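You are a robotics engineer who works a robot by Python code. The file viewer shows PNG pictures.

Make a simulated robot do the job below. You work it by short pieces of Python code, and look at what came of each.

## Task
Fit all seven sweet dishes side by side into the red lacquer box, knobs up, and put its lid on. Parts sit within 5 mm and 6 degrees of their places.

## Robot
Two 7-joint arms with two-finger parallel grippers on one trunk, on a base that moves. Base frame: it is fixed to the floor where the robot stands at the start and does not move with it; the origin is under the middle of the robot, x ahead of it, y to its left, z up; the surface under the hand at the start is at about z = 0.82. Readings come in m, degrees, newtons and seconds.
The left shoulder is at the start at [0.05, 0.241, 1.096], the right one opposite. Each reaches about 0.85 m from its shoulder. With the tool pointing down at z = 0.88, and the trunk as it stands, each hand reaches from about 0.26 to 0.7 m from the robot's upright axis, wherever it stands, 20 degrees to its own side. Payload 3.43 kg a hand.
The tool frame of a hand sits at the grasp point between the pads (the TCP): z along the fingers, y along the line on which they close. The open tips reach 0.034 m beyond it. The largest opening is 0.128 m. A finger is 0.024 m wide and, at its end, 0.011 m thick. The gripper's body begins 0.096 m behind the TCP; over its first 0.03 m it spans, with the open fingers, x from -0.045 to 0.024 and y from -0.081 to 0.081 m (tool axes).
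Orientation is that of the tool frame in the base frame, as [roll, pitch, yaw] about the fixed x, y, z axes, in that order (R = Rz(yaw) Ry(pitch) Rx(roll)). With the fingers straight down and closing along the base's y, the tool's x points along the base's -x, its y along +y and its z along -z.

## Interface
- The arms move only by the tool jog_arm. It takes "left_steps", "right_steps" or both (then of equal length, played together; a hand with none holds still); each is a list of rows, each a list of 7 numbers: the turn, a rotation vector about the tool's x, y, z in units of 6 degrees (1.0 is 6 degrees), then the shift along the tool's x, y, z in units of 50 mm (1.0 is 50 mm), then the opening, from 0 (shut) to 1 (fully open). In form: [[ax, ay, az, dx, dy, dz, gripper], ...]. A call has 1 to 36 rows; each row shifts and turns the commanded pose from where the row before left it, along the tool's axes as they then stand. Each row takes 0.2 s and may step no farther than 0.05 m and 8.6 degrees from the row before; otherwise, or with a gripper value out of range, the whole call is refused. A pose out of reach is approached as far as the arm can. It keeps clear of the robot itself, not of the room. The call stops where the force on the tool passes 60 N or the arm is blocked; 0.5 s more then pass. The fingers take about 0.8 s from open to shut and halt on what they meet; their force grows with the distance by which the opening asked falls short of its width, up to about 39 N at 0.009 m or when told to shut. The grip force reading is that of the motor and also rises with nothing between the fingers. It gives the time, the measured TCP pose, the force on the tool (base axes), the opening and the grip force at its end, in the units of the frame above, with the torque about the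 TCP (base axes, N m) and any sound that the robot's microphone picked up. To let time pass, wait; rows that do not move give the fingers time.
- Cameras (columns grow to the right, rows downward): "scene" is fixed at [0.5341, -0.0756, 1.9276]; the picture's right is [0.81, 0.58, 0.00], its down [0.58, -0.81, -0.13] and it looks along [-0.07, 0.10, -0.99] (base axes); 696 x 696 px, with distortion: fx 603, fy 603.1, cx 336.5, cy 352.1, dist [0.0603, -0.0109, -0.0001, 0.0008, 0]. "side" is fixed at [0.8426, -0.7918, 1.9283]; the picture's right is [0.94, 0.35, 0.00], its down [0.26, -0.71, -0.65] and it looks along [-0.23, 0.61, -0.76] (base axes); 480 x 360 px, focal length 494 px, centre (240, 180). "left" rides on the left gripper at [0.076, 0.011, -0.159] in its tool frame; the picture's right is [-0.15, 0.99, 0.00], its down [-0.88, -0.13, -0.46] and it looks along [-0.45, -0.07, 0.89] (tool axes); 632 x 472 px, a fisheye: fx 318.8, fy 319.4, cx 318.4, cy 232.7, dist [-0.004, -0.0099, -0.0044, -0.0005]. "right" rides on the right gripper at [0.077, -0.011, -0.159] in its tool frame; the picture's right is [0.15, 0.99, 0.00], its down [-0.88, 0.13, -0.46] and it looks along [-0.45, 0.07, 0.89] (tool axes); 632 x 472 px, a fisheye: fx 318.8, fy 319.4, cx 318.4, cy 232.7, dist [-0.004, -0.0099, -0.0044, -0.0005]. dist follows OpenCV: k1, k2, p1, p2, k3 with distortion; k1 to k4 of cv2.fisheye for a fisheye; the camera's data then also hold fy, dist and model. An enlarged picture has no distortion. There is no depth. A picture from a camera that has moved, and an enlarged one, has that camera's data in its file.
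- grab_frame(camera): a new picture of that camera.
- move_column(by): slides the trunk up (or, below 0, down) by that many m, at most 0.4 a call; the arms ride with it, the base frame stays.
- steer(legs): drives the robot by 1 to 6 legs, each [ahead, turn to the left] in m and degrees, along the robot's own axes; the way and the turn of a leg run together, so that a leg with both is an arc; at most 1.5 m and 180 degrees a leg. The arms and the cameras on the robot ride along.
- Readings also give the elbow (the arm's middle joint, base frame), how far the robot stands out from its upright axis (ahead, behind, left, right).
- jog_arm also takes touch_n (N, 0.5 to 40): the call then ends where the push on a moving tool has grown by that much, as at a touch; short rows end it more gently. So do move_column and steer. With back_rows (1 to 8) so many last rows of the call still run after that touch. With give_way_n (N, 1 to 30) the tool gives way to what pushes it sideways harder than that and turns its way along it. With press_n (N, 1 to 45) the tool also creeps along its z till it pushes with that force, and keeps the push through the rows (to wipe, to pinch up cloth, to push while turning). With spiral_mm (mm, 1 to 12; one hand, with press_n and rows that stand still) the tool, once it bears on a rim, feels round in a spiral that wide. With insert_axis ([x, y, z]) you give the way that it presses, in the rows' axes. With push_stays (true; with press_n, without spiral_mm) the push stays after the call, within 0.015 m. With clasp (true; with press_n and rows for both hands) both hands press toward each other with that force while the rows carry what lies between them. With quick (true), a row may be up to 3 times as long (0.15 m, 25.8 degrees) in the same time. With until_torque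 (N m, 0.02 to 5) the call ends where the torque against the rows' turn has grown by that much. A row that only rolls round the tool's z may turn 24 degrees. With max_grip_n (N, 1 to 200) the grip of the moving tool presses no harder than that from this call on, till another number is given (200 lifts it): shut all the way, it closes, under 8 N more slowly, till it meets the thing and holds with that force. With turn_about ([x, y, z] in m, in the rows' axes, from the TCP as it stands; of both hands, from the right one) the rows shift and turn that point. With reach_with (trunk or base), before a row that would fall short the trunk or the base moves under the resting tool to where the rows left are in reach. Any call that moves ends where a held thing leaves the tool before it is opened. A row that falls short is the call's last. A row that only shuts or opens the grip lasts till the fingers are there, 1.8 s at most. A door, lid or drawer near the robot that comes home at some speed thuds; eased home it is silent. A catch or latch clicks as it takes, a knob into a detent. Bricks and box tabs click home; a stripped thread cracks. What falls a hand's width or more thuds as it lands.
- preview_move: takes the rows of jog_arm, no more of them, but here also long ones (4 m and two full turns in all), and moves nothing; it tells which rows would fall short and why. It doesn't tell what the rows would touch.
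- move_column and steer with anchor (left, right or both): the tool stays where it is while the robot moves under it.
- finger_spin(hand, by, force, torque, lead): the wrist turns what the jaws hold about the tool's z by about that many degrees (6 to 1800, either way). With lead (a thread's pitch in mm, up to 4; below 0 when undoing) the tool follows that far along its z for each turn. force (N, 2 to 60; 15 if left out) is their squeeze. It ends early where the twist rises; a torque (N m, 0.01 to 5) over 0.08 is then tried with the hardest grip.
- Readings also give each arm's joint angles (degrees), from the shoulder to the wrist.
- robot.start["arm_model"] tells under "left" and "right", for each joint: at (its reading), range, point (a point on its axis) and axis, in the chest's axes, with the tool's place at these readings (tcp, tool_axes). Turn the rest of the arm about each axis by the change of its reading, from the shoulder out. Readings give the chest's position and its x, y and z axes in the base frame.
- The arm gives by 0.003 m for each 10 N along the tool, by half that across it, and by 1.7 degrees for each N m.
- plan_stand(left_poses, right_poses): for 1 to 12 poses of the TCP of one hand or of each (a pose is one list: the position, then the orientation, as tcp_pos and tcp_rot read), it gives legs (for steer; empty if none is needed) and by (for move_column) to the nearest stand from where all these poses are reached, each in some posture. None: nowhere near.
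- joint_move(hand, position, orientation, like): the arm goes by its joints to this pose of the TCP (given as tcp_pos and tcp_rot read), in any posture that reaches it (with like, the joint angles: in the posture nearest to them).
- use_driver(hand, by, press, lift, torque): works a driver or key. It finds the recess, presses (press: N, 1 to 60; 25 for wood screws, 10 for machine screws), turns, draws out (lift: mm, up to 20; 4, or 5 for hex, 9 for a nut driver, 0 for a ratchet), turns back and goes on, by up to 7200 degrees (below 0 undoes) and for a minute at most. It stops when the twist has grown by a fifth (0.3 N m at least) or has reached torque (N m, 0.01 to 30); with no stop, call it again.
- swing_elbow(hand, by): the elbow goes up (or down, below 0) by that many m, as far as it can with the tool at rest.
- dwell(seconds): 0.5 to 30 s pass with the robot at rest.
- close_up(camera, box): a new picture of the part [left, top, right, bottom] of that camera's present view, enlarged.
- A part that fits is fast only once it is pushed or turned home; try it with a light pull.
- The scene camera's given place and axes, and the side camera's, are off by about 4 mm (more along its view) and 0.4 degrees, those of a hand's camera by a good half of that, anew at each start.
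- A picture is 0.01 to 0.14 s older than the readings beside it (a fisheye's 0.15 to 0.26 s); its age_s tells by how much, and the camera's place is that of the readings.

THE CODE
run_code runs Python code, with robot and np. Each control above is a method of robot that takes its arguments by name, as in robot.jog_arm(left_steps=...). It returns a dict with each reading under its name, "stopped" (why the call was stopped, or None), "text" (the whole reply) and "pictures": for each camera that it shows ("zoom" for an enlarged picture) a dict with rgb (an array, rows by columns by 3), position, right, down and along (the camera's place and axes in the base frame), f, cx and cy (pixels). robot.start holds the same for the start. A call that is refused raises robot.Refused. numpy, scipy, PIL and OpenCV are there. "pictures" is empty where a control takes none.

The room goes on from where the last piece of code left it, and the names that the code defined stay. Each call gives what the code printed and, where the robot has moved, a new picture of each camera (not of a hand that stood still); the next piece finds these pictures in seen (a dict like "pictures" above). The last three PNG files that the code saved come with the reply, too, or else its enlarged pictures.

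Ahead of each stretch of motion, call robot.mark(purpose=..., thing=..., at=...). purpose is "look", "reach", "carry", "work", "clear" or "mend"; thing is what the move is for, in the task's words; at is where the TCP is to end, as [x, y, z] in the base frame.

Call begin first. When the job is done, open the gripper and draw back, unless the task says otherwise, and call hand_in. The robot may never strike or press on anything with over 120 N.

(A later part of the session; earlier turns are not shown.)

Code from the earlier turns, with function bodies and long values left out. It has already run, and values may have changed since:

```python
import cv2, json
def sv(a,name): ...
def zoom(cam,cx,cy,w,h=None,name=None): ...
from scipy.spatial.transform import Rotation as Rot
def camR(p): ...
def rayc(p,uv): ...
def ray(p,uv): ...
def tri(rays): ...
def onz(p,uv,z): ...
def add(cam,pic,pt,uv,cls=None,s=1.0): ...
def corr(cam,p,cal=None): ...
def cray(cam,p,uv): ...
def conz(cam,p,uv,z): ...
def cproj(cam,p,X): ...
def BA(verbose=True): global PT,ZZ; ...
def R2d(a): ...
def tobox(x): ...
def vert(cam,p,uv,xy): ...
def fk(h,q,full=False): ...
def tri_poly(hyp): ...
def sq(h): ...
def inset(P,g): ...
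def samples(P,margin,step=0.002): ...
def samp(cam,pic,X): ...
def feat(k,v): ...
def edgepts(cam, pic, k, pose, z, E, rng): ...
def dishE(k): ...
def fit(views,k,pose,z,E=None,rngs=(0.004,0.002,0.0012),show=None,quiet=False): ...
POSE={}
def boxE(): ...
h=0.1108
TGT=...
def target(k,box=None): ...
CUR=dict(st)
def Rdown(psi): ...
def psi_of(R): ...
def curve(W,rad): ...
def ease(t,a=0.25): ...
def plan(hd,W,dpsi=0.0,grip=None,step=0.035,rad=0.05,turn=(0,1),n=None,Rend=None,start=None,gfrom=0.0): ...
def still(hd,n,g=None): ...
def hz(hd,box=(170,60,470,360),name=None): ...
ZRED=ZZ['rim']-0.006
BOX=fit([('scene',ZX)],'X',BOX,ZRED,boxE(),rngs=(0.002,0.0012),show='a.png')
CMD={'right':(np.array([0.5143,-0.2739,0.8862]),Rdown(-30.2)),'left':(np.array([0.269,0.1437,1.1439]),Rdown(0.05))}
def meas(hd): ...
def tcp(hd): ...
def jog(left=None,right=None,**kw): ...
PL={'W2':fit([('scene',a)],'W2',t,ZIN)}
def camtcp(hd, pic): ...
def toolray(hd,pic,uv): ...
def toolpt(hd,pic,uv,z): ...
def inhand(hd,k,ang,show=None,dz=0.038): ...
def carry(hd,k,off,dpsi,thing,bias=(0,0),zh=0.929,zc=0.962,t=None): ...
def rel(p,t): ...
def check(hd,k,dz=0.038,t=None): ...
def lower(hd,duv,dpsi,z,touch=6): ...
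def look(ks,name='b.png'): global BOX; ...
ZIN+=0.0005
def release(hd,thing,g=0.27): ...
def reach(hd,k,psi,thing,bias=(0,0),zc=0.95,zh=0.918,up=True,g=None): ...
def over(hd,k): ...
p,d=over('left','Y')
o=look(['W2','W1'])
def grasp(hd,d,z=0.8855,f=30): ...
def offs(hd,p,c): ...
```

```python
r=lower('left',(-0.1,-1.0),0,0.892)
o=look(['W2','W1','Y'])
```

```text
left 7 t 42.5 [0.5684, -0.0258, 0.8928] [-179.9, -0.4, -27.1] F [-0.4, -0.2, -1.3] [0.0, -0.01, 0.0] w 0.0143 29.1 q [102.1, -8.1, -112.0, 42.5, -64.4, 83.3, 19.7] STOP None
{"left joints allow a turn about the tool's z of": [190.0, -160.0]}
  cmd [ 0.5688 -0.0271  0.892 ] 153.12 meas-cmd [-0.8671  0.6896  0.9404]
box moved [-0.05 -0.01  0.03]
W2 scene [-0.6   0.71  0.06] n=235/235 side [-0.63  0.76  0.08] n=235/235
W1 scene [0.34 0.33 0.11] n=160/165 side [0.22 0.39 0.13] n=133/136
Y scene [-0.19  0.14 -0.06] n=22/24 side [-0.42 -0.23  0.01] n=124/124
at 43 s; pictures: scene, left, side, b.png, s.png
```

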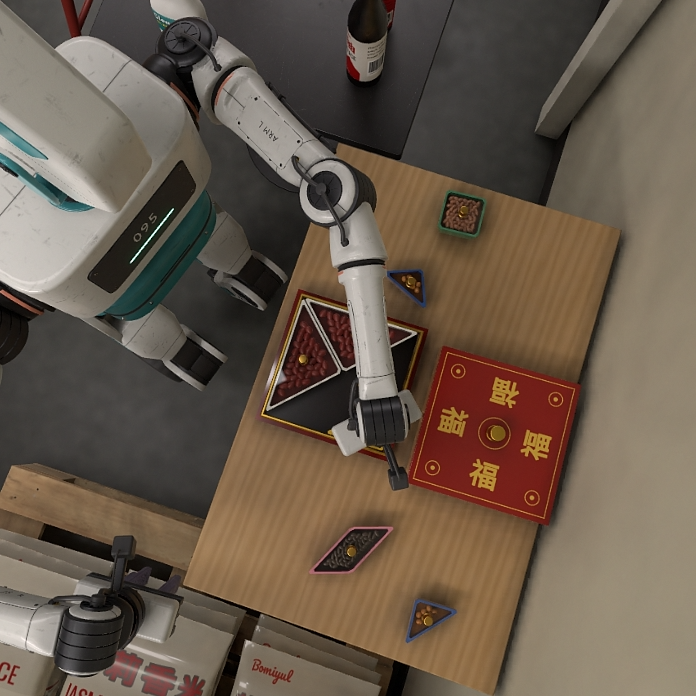

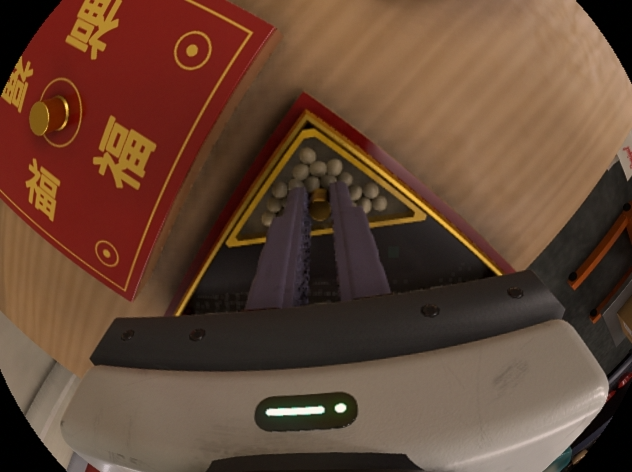

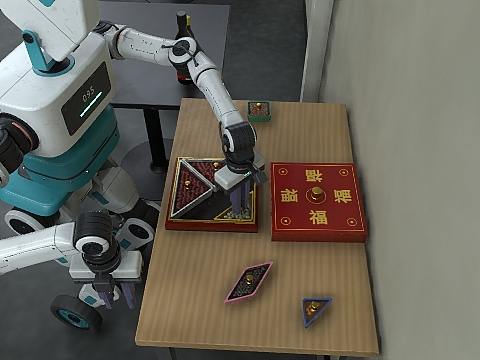

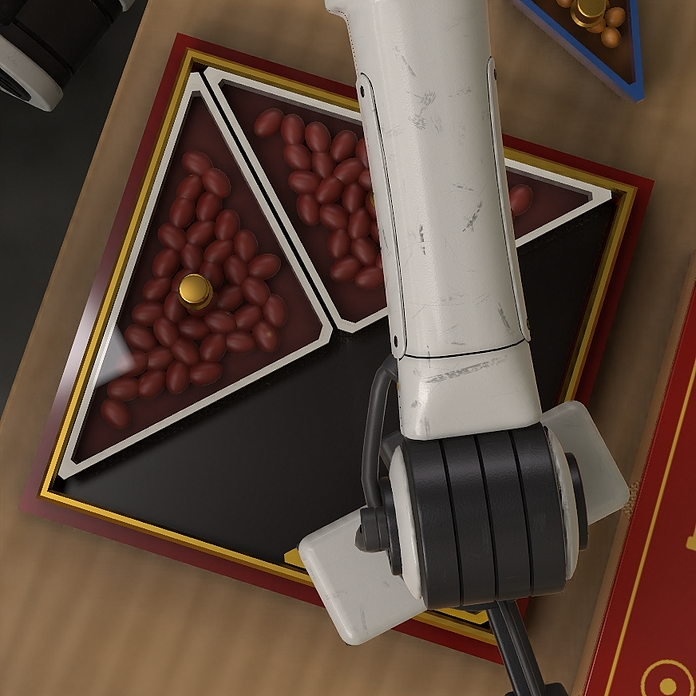

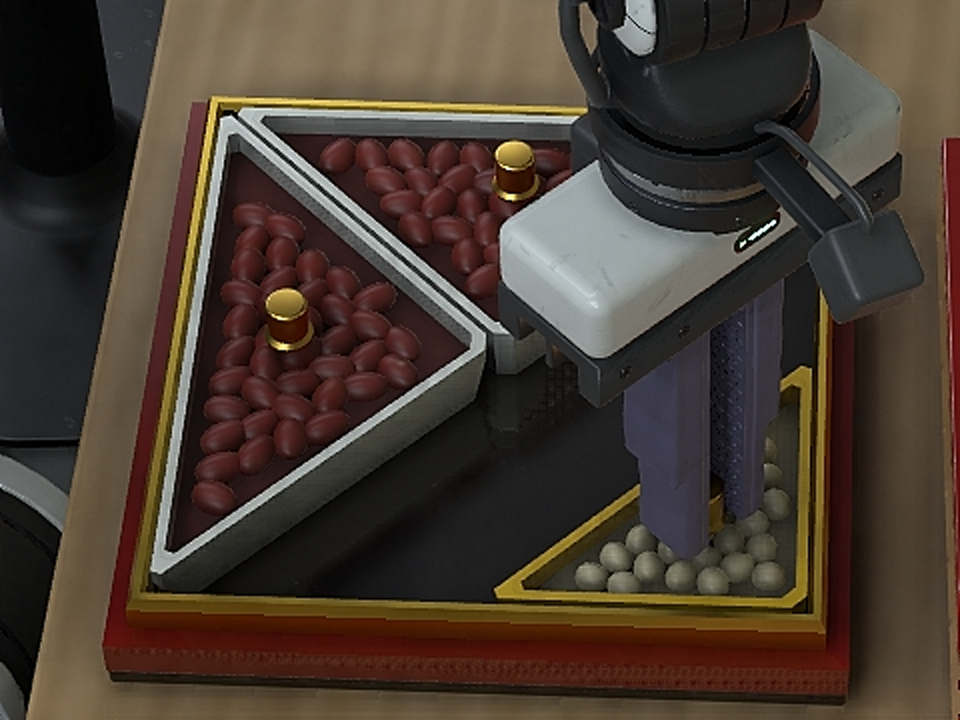

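```python
release('left','yellow triangular sweet dish')
r=reach('left','B1',84,'small blue triangular sweet dish (left)',bias=(-0.0005,-0.002),zc=0.955)
p,d=over('left','B1'); o=look(['W2','W1','Y'])
```

```text
left 1 t 43.3 [0.5684, -0.0258, 0.8928] [-179.9, -0.4, -27.1] F [0.0, 0.0, 0.4] [0.0, 0.0, -0.03] w 0.035 0.0 q [102.1, -8.1, -112.0, 42.4, -64.4, 83.3, 19.7] STOP None
{'left_mean force': [0.25, -0.29, -0.58], 'right_mean force': [0.33, -0.06, -0.1], "left joints allow a turn about the tool's z of": [190.0, -160.0]}
  cmd [ 0.5688 -0.0271  0.892 ] 153.12 meas-cmd [-0.6216  0.8046  1.1054]
16 every row is in reach
left 16 t 47.0 [0.4786, 0.2263, 0.9178] [179.9, 0.0, -95.9] F [0.1, 0.0, -0.1] [-0.03, -0.02, -0.02] w 0.035 0.0 q [112.5, 43.9, -110.4, 97.3, -74.5, 83.9, -46.3] STOP None
{"left joints allow a turn about the tool's z of": [120.0, -230.0]}
  cmd [0.4791 0.2273 0.918 ] 84.0 meas-cmd [-0.6368 -0.4948  0.0944]
elbow [0.2706, 0.4422, 1.1792]
B1 [0.4804 0.228 ] 84.01 | -45/0:-0.09(24) 0/1:0.09(38) 45/0:-0.11(22)
knob - tcp [ 0.6891 -1.1329] camtcp-cmd [ 0.6575  1.8831 -0.0396]
box moved [ 0.03 -0.    0.01]
W2 scene [-0.6   0.71  0.06] n=235/235 side [-0.63  0.75  0.08] n=235/235
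W1 scene [0.41 0.32 0.12] n=229/229 side [0.41 0.3  0.14] n=228/229
Y scene [-0.48  0.1   0.04] n=204/204 side [-0.58 -0.04  0.03] n=157/157
at 47 s; pictures: scene, left, side, a.png, b.png, s.png
```

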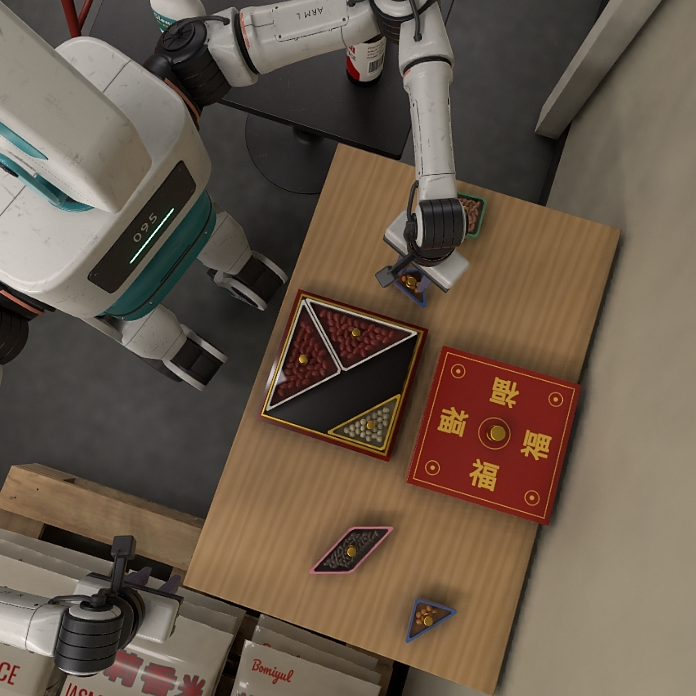

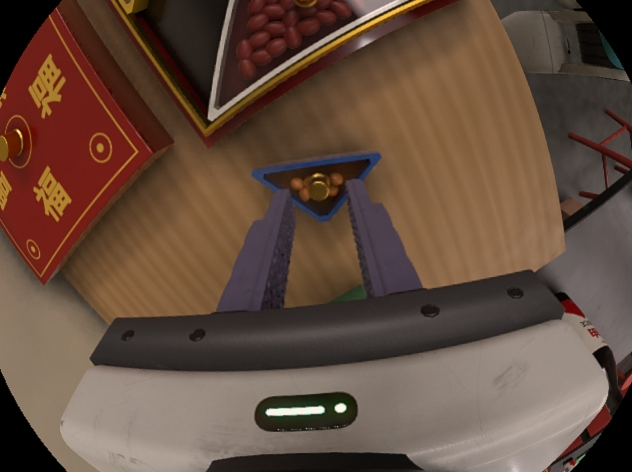

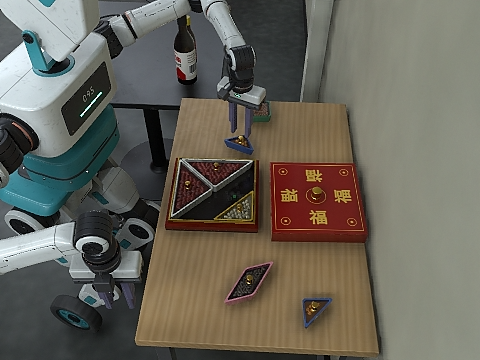

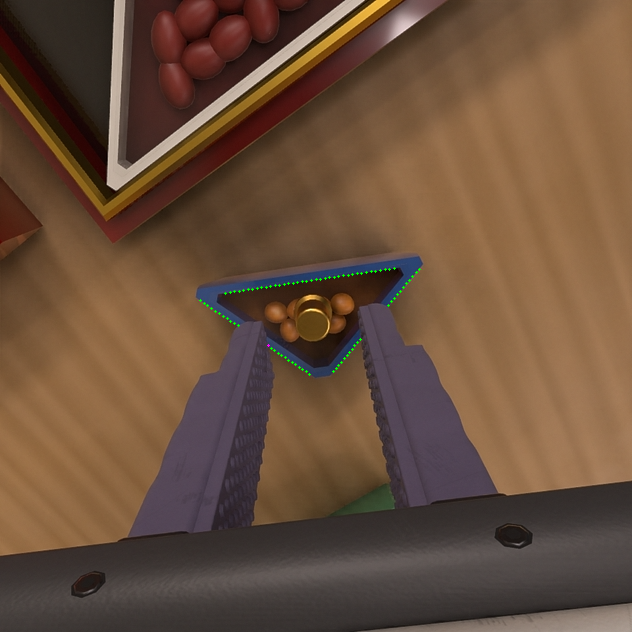

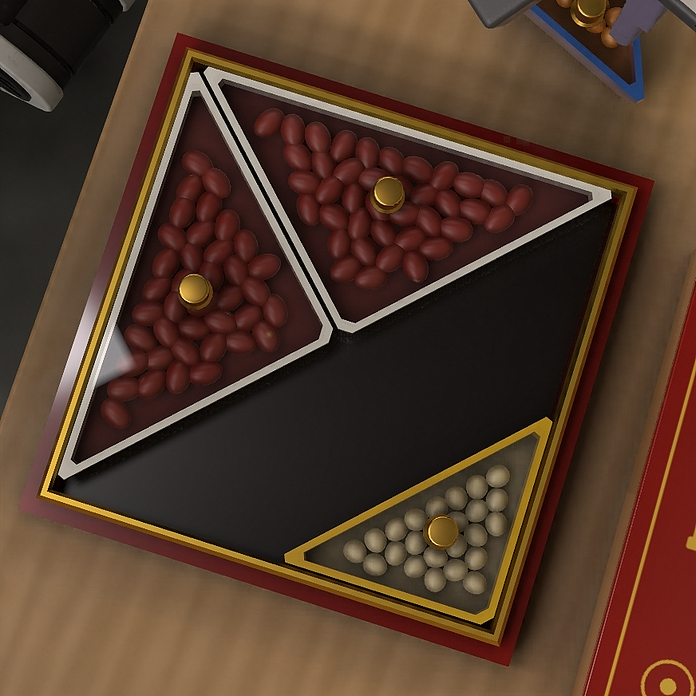

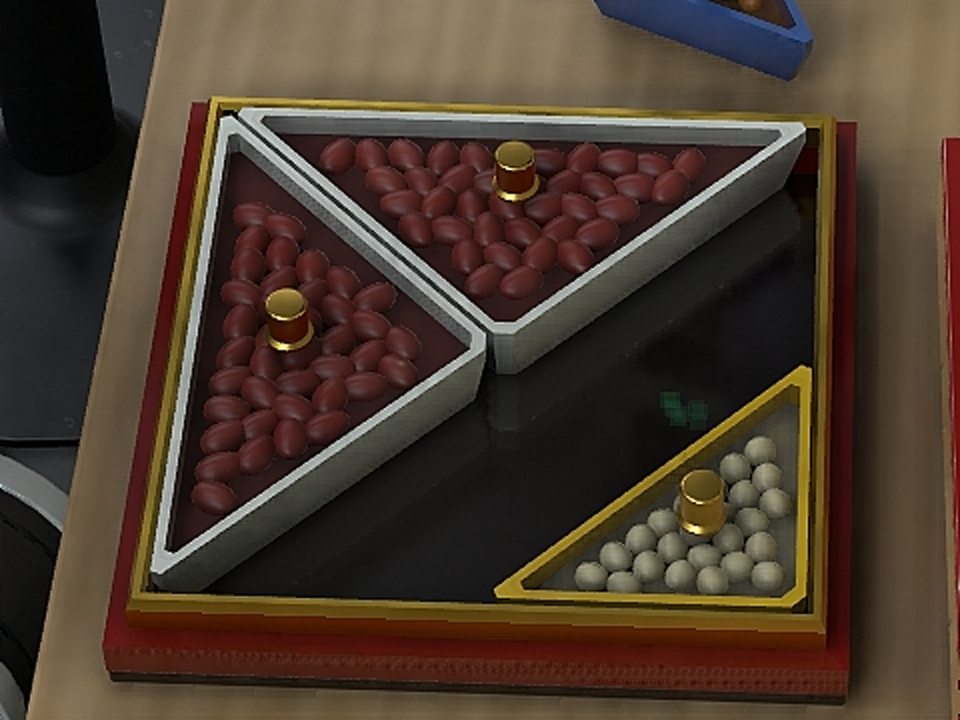

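```python
PL.update(o)
TGT['B1']=(-h/2-0.0009,-5*h/6-0.0001,90)
if grasp('left',d*0.8):
    p,c,H=inhand('left','B1',POSE['B1'][2])
    dps=(np.degrees(target('B1')[2]-p[2])+180)%360-180+0.15
    r=carry('left','B1',offs('left',p,c),dps,'small blue triangular sweet dish (left)',bias=(0,-0.0017),zh=0.928)
    if r: H=check('left','B1',dz=0.037)
```

```text
left 4 t 48.8 [0.4794, 0.2257, 0.886] [179.9, 0.0, -95.9] F [0.3, 0.3, -0.6] [-0.01, -0.01, 0.01] w 0.035 0.0 q [109.1, 43.8, -111.5, 98.0, -77.3, 80.5, -45.4] STOP None
{"left joints allow a turn about the tool's z of": [120.0, -220.0]}
  cmd [0.4796 0.2264 0.8855] 84.0 meas-cmd [-0.6789 -0.604   0.5373]
left 1 t 49.9 [0.4794, 0.2258, 0.8859] [179.9, 0.0, -95.9] F [-0.2, -0.3, 0.2] [0.0, 0.0, 0.03] w 0.0136 29.9 q [109.1, 43.8, -111.5, 98.0, -77.3, 80.5, -45.4] STOP None
{'left_mean force': [-0.17, -0.13, 0.02], 'right_mean force': [0.02, 0.17, -0.06], "left joints allow a turn about the tool's z of": [120.0, -220.0]}
  cmd [0.4796 0.2264 0.8855] 84.0 meas-cmd [-0.6789 -0.554   0.4873]
B1 [0.4792 0.2263] 83.9 | -45/0:-0.01(18) 0/1:0.00(38) 45/0:-0.09(16)
  off in tool [-0.2925 -0.1982 -0.0003] rel ang -0.19666203490243106
16 every row is in reach
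left 16 t 53.6 [0.4503, -0.085, 0.9273] [179.8, -0.1, -71.9] F [-0.7, -0.5, -1.3] [0.01, -0.02, -0.02] w 0.0136 31.0 q [110.8, -5.7, -105.8, 70.2, -64.0, 81.2, -0.9] STOP None
{"left joints allow a turn about the tool's z of": [170.0, -170.0]}
  cmd [ 0.4508 -0.0851  0.928 ] 108.29 meas-cmd [ 0.0769  0.067  -0.2219]
B1 [ 0.4517 -0.084 ] 108.02 | -45/0:-0.10(17) 0/1:0.08(38) 45/0:-0.21(17)
   hand dish [ 0.39 -1.09 -0.02]
X [-0.0684  1.6782] 18.21 | 
   hand box [  -4.38 1742.96    0.17]
W2 [ 0.4053 -0.0012] 18.41 | -180/0:-0.01(62) 135/1:-0.00(10)
   hand W2 [ 0.16 -1.22  0.31]
W1 [0.4924 0.0997] 242.84 | -180/0:-0.00(1) -135/1:0.03(17)
   hand W1 [ 39.25  -5.69 -45.32]
Y [ 0.5691 -0.0254] 333.33 | -180/0:0.10(69) 0/1:-0.10(61) 45/0:0.21(47) 135/1:-0.29(41)
   hand Y [ 0.54 -0.46  0.26]
B1 [ 0.4509 -0.083 ] 107.71 | -45/0:-0.00(21) 0/1:-0.01(38) 45/0:-0.01(22)
    side [ 0.02  0.07 -0.33]
B1 [ 0.4517 -0.0842] 106.57 | 0/1:-0.00(1) 45/0:-0.00(1) 135/1:0.00(1)
    scene [ 0.41 -1.29 -1.47]
at 54 s; pictures: scene, left, side, a.png, c_side.png, c_scene.png
```

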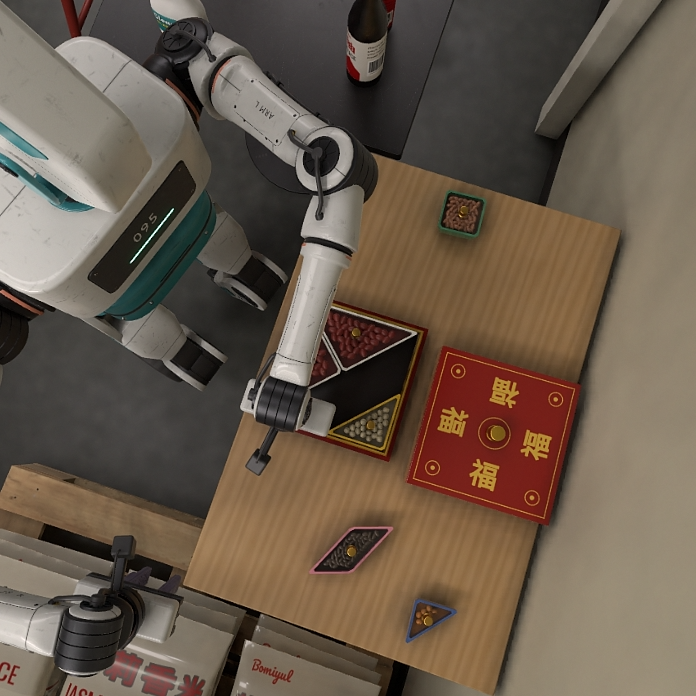

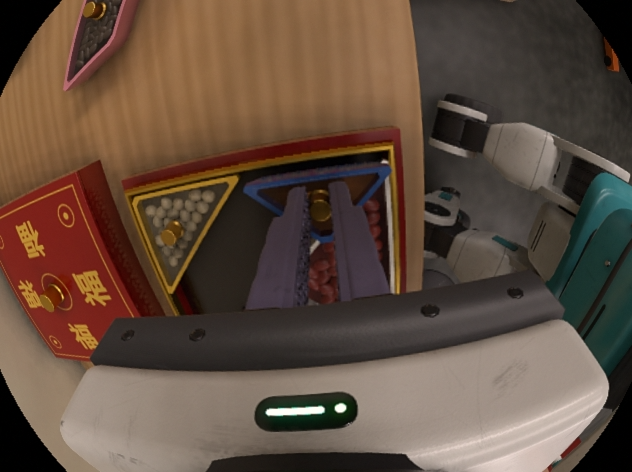

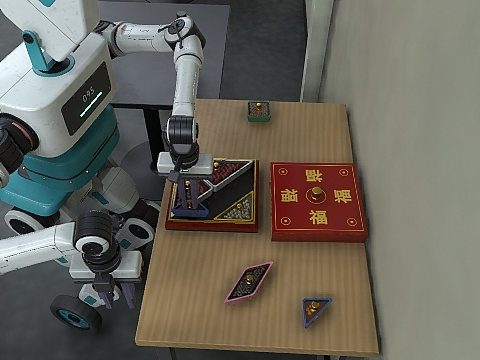

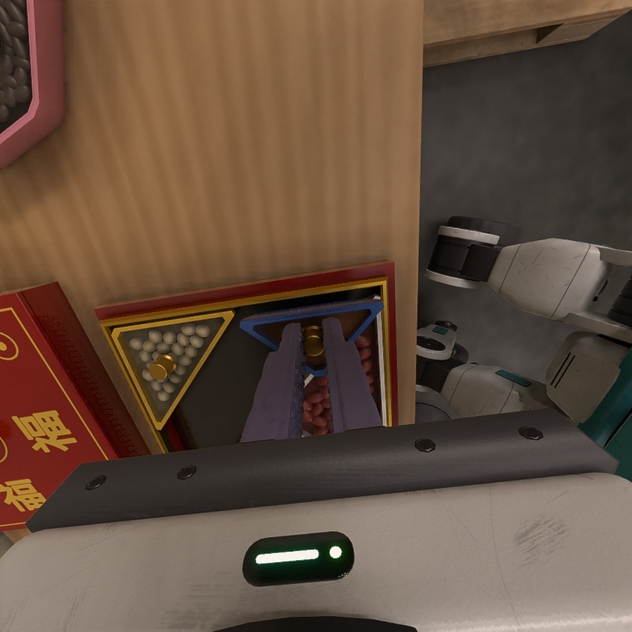

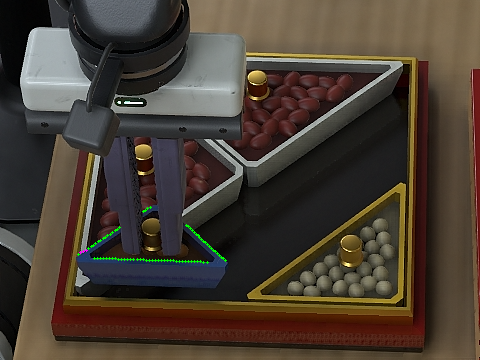

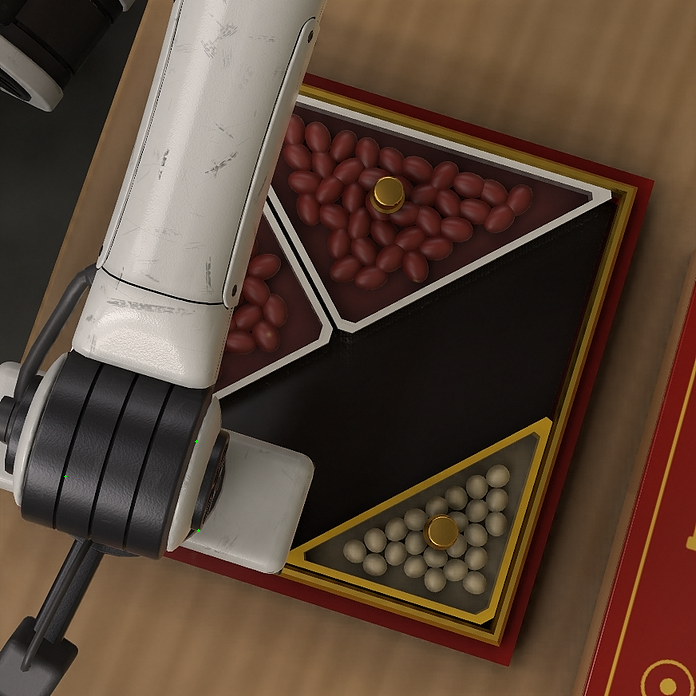

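```python
r=lower('left',(0,0.1),0.3,0.8925)
o=look(['W2','W1','Y','B1'])
```

```text
left 7 t 55.7 [0.4509, -0.0867, 0.894] [179.8, 0.1, -71.4] F [-0.2, 0.4, 0.3] [-0.01, 0.02, 0.0] w 0.0136 30.5 q [107.8, -6.1, -107.9, 71.3, -66.2, 77.9, 0.6] STOP None
{"left joints allow a turn about the tool's z of": [170.0, -170.0]}
  cmd [ 0.4508 -0.085   0.8925] 108.59 meas-cmd [ 0.0125 -1.4071  1.6421]
box moved [-0.15 -0.    0.01]
W2 scene [-0.53  0.72  0.03] n=65/76 side [-0.57  0.76  0.06] n=92/103
W1 scene [0.48 0.33 0.13] n=176/181 side [0.54 0.38 0.15] n=145/147
Y scene [-0.48  0.1   0.03] n=204/204 side [-0.55 -0.05  0.03] n=157/157
B1 scene [-22.04   2.46  47.65] n=11/11 side [-1.   -0.35  0.26] n=82/82
at 56 s; pictures: scene, left, side, b.png, s.png
```

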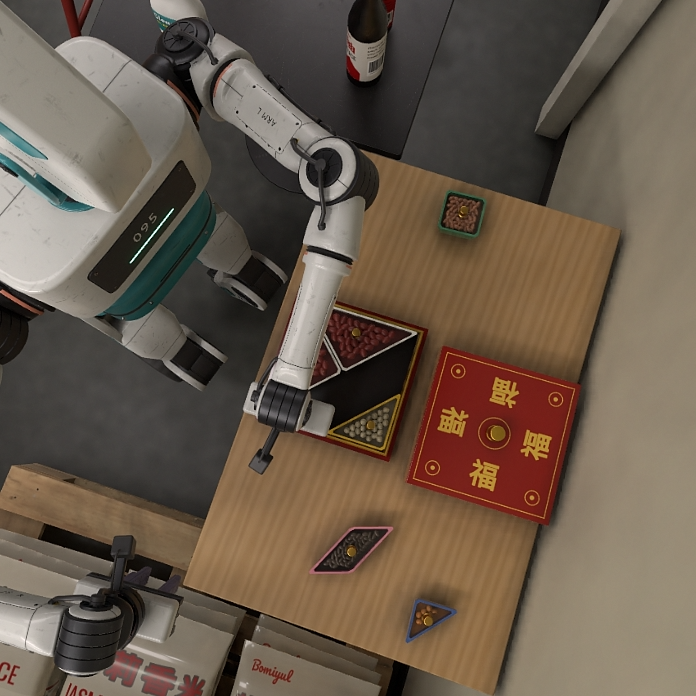

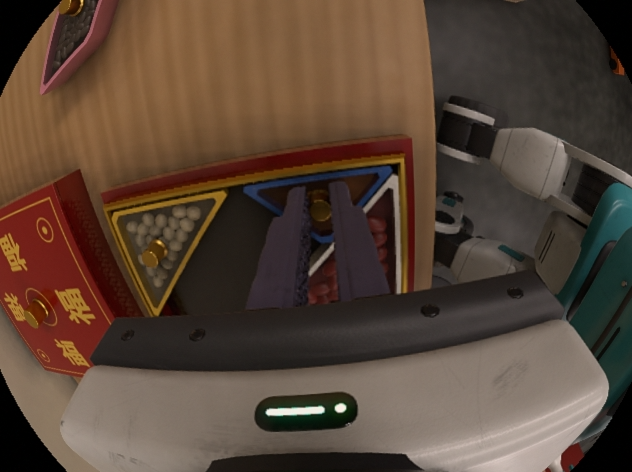

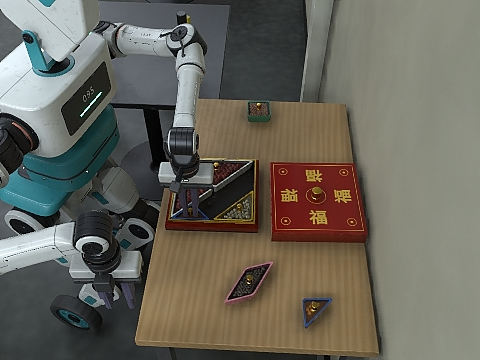

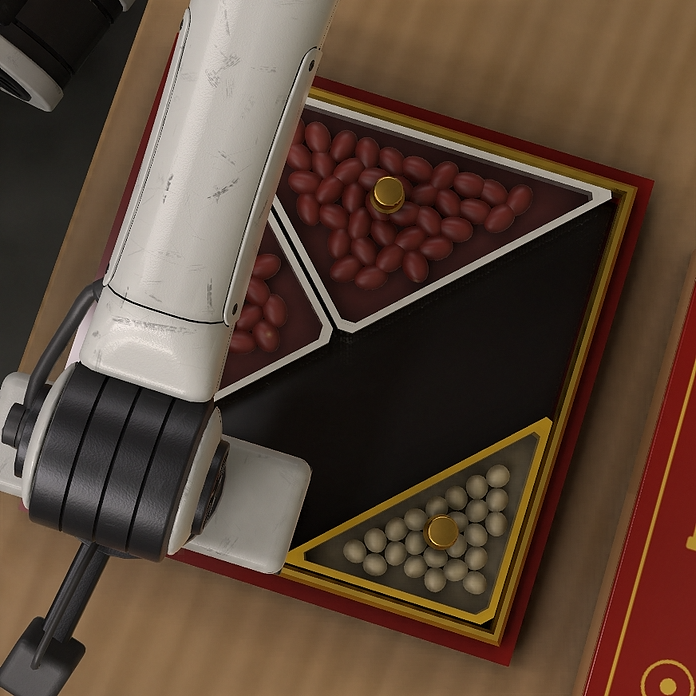

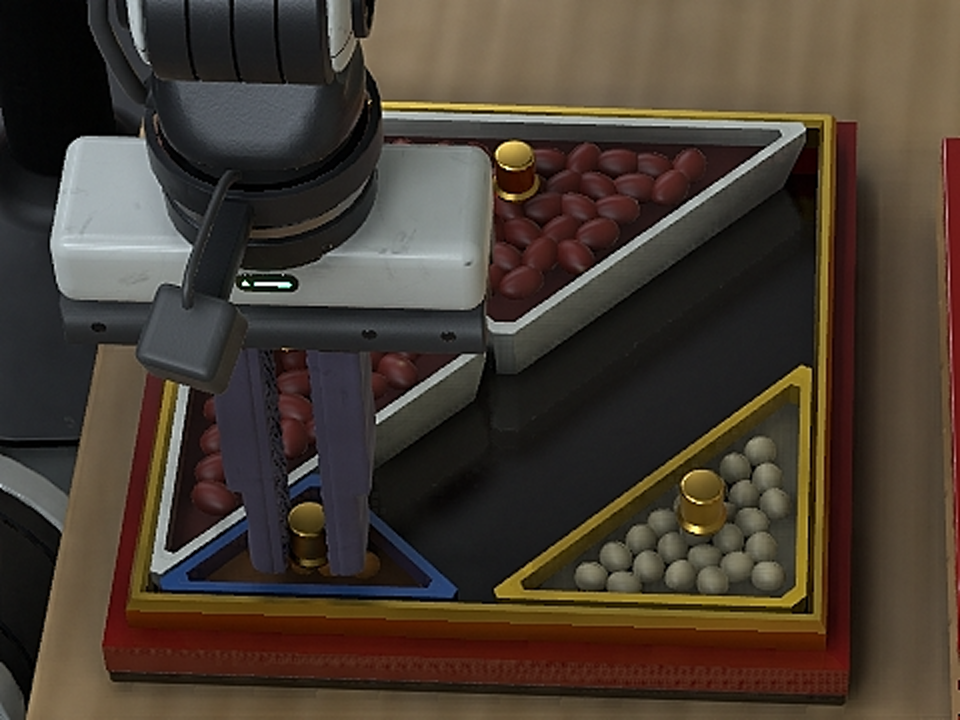

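```python
release('left','small blue triangular sweet dish (left)')
r=reach('left','G',66,'green square sweet dish',bias=(0,-0.003),zc=0.955)
p,d=over('left','G'); o=look(['W2','W1','Y','B1'])
```

```text
left 1 t 56.5 [0.4508, -0.0868, 0.8939] [179.9, 0.1, -71.4] F [0.6, 1.0, -0.2] [0.02, -0.01, -0.03] w 0.0346 0.0 q [107.8, -6.1, -107.9, 71.3, -66.2, 77.9, 0.6] STOP None
{'left_mean force': [-0.26, 0.12, -0.13], 'right_mean force': [0.02, -0.16, 0.0], "left joints allow a turn about the tool's z of": [170.0, -170.0]}
  cmd [ 0.4508 -0.085   0.8925] 108.59 meas-cmd [-0.0375 -1.4571  1.5921]
19 every row is in reach
left 19 t 60.8 [0.4826, 0.3914, 0.9198] [179.8, -0.1, -113.9] F [0.7, -0.2, 0.1] [-0.01, 0.01, -0.02] w 0.0346 0.0 q [113.7, 61.1, -112.4, 89.2, -78.6, 89.1, -88.2] STOP None
{"left joints allow a turn about the tool's z of": [80.0, -260.0]}
  cmd [0.4822 0.3912 0.918 ] 66.0 meas-cmd [ 0.1763 -0.1214  1.3067]
elbow [0.2059, 0.5044, 1.1557]
G [0.4815 0.3921] 21.12 | 0/0:-0.00(19) 0/1:-0.00(28) 90/0:-0.00(20) 90/1:-0.00(28)
knob - tcp [-0.7329 -0.4015] camtcp-cmd [0.0812 1.3153 1.3861]
box moved [0.13 0.01 0.  ]
W2 scene [-0.6   0.71  0.06] n=235/235 side [-0.62  0.76  0.08] n=235/235
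W1 scene [0.42 0.32 0.13] n=229/229 side [0.41 0.29 0.14] n=229/229
Y scene [-0.48  0.09  0.04] n=204/204 side [-0.56 -0.05  0.03] n=157/157
B1 scene [-0.86 -0.33  0.25] n=171/171 side [-0.99 -0.38  0.27] n=100/100
at 61 s; pictures: scene, left, side, a.png, b.png, s.png
```

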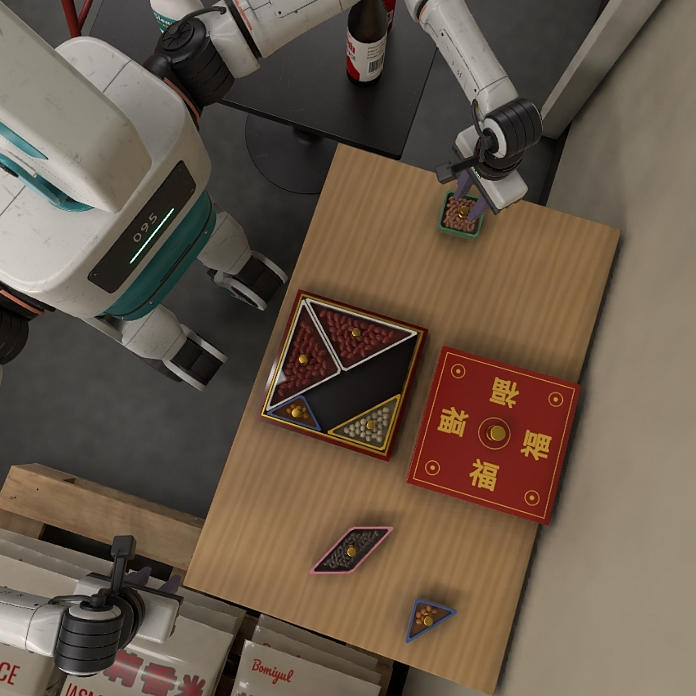

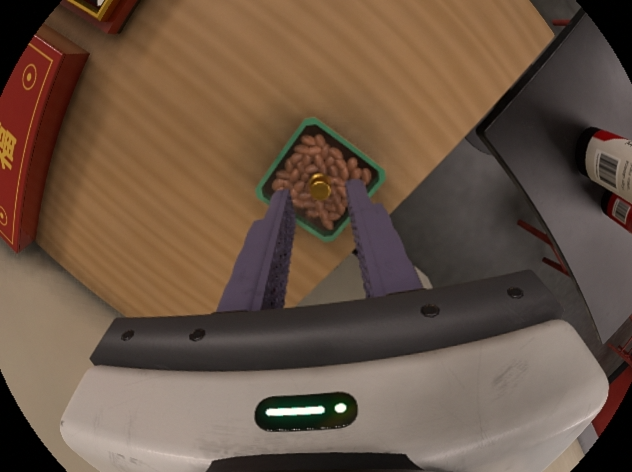

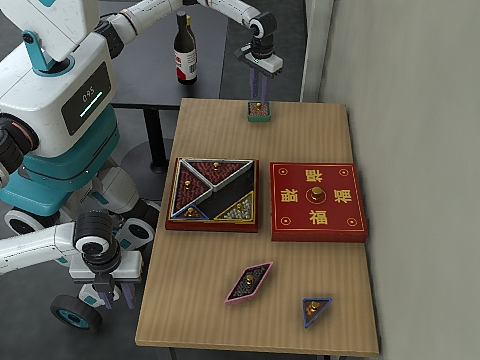

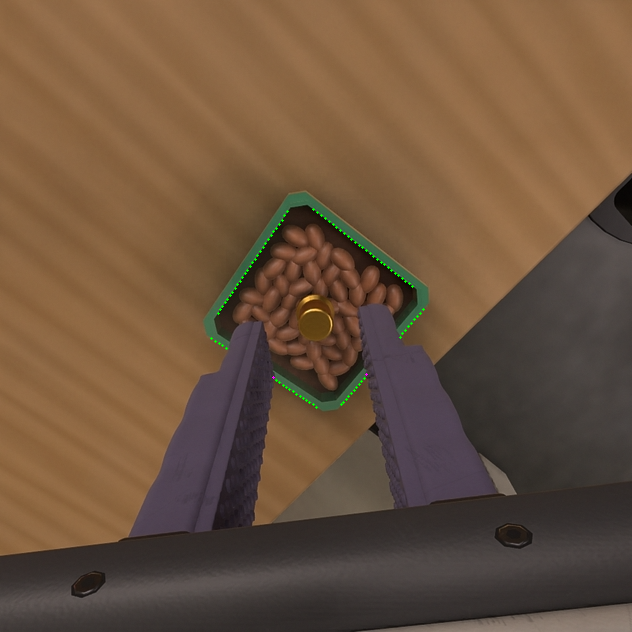

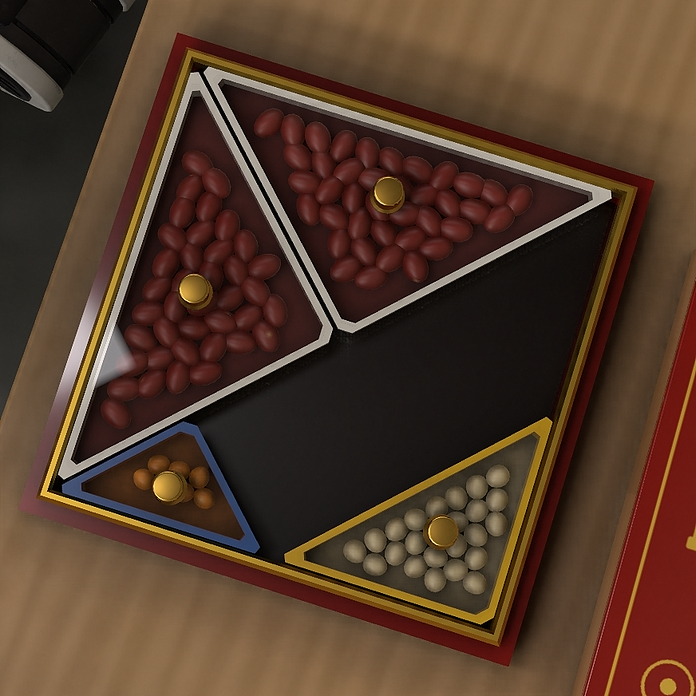

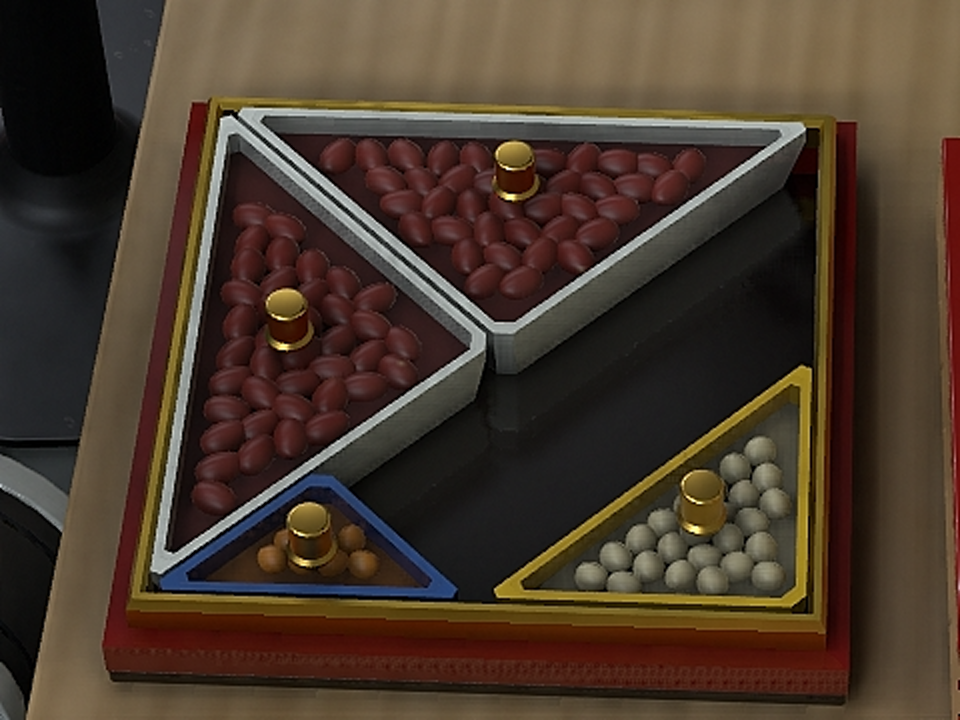

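```python
PL.update(o)
TGT['G']=(-0.0013,-h/2-0.0004,45)
if grasp('left',d*0.8,z=0.885):
    p,c,H=inhand('left','G',POSE['G'][2])
    dps=(np.degrees(target('G')[2]-p[2])+180)%360-180+0.2
    r=carry('left','G',offs('left',p,c),dps,'green square sweet dish',bias=(0.0003,-0.0013),zh=0.928)
    if r: H=check('left','G',dz=0.037)
```

```text
left 4 t 62.5 [0.4829, 0.3897, 0.8848] [179.8, -0.1, -113.9] F [-0.1, 1.0, 0.0] [0.02, 0.01, 0.03] w 0.0346 0.1 q [110.1, 61.8, -113.1, 90.4, -80.5, 85.0, -87.6] STOP None
{"left joints allow a turn about the tool's z of": [80.0, -260.0]}
  cmd [0.4816 0.3908 0.885 ] 66.0 meas-cmd [ 0.3716 -0.6077  0.3578]
left 1 t 63.6 [0.483, 0.3897, 0.8847] [179.8, -0.1, -113.9] F [0.6, -0.6, -0.6] [0.03, -0.03, -0.02] w 0.0138 29.1 q [110.1, 61.8, -113.1, 90.4, -80.6, 84.9, -87.6] STOP None
{'left_mean force': [0.15, -0.17, -0.23], 'right_mean force': [0.06, 0.04, -0.14], "left joints allow a turn about the tool's z of": [80.0, -260.0]}
  cmd [0.4816 0.3908 0.885 ] 66.0 meas-cmd [ 0.697  -0.5149  0.3068]
G [0.4816 0.3913] 21.08 | 0/0:0.19(14) 0/1:-0.10(28) 90/0:0.20(13) 90/1:-0.10(28)
  off in tool [ 0.4001 -0.1367  0.0002] rel ang -45.0215696137209
20 every row is in reach
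left 20 t 67.9 [0.4927, -0.0312, 0.9284] [179.8, -0.1, -71.8] F [-0.9, 0.2, -2.0] [0.0, -0.03, 0.0] w 0.0138 28.8 q [110.2, 1.0, -107.7, 69.4, -64.6, 81.9, -8.6] STOP None
{"left joints allow a turn about the tool's z of": [160.0, -200.0]}
  cmd [ 0.4919 -0.0322  0.928 ] 108.16 meas-cmd [0.372  0.7482 0.2469]
G [ 0.4936 -0.0305] 63.02 | 0/0:-0.11(14) 0/1:-0.01(28) 90/0:0.10(14) 90/1:-0.00(28)
   hand dish [ 1.81  0.17 -0.02]
X [0.3153 0.5134] 18.11 | 
   hand box [ -0.52 516.69   0.07]
W2 [ 0.4074 -0.0009] 18.29 | -180/0:-0.09(82) 45/0:-0.71(14) 135/1:0.10(42)
   hand W2 [ 2.25 -1.54  0.19]
W1 [0.4542 0.0934] 291.49 | -135/1:0.04(12) 135/1:-0.04(8)
   hand W1 [1.07 0.17 3.32]
Y [ 0.5698 -0.026 ] 333.23 | -180/0:-0.10(69) 45/0:-0.20(47) 135/1:0.10(41)
   hand Y [ 0.96 -1.2   0.15]
B1 [ 0.4528 -0.0844] 108.39 | -45/0:-0.11(31) 0/1:0.20(38) 45/0:-0.11(31)
   hand B1 [ 2.17 -1.52  0.11]
G [ 0.4921 -0.03  ] 62.92 | 0/0:0.00(20) 0/1:0.00(28) 90/0:0.10(21) 90/1:-0.06(28)
    side [ 0.58  1.11 -0.12]
G [ 0.4922 -0.0297] 62.9 | -180/0:0.01(9) -90/0:-0.10(22) 90/1:-0.10(21)
    scene [ 0.73  1.36 -0.14]
at 68 s; pictures: scene, left, side, a.png, c_side.png, c_scene.png
```

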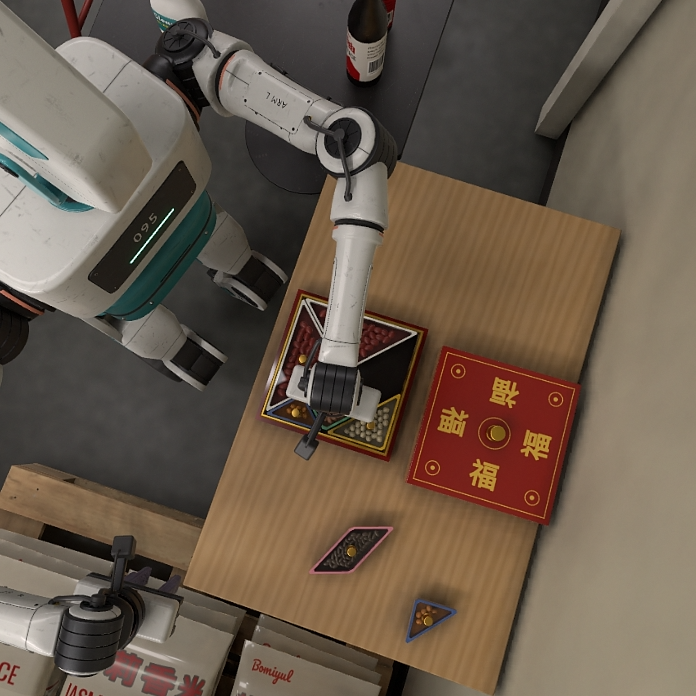

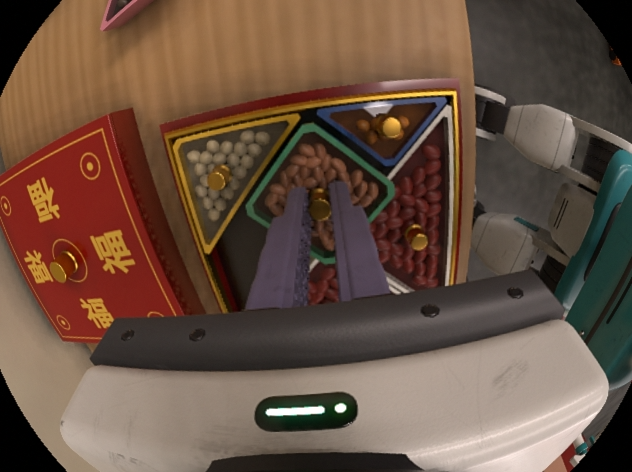

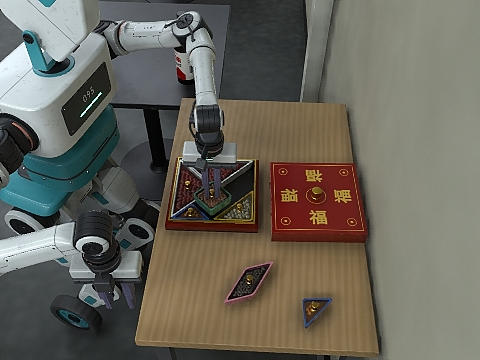

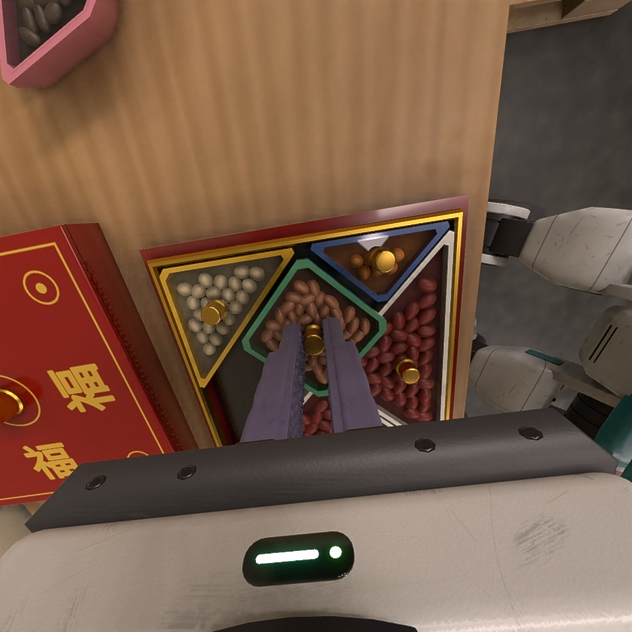

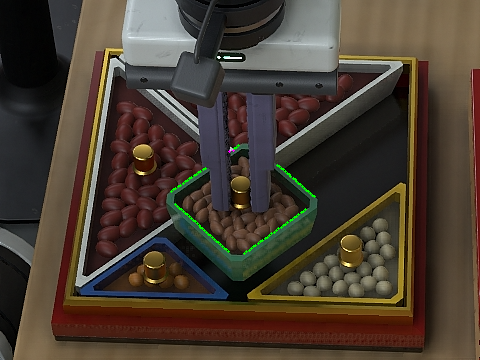

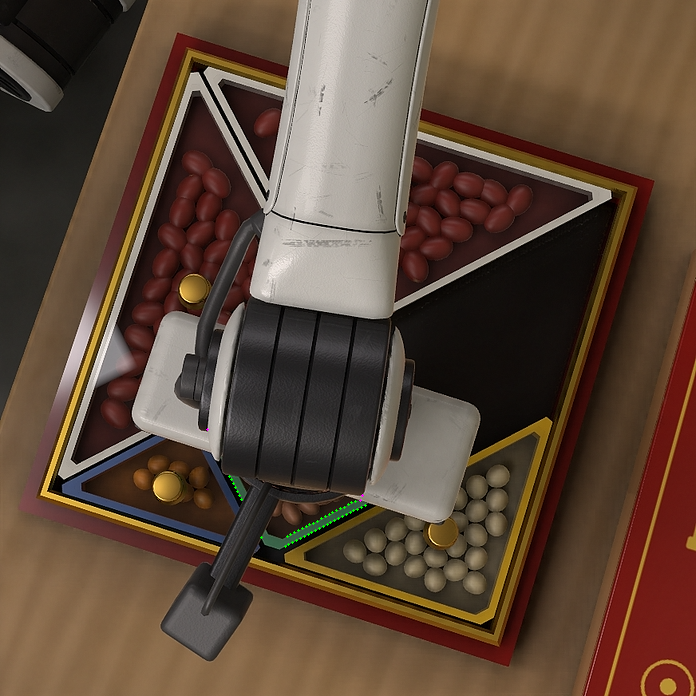

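```python
r=lower('left',(-0.1,-1.1),0.05,0.8922)
o=look(['W2','W1','Y','B1','G'])
```

```text
left 7 t 70.1 [0.4923, -0.0335, 0.8934] [179.9, -0.1, -71.8] F [0.0, -0.1, -0.6] [0.03, -0.03, 0.01] w 0.0138 28.5 q [107.1, 0.8, -109.5, 70.6, -66.8, 78.5, -7.5] STOP None
{"left joints allow a turn about the tool's z of": [160.0, -190.0]}
  cmd [ 0.4922 -0.0332  0.8922] 108.21 meas-cmd [-0.513   0.2053  0.9467]
box moved [-0.02 -0.02  0.02]
W2 scene [-0.63  0.75  0.06] n=161/171 side [-0.64  0.74  0.09] n=168/173
W1 scene [0.5  0.32 0.16] n=158/161 side [0.44 0.32 0.12] n=77/82
Y scene [-0.5   0.11  0.03] n=180/182 side [-0.58 -0.06  0.01] n=157/157
B1 scene [-0.85 -0.33  0.21] n=127/131 side [-0.94 -0.34  0.27] n=100/100
G scene [-0.7   0.47 -0.21] n=50/51 side [-0.75  0.35 -0.16] n=97/97
at 70 s; pictures: scene, left, side, b.png, s.png
```

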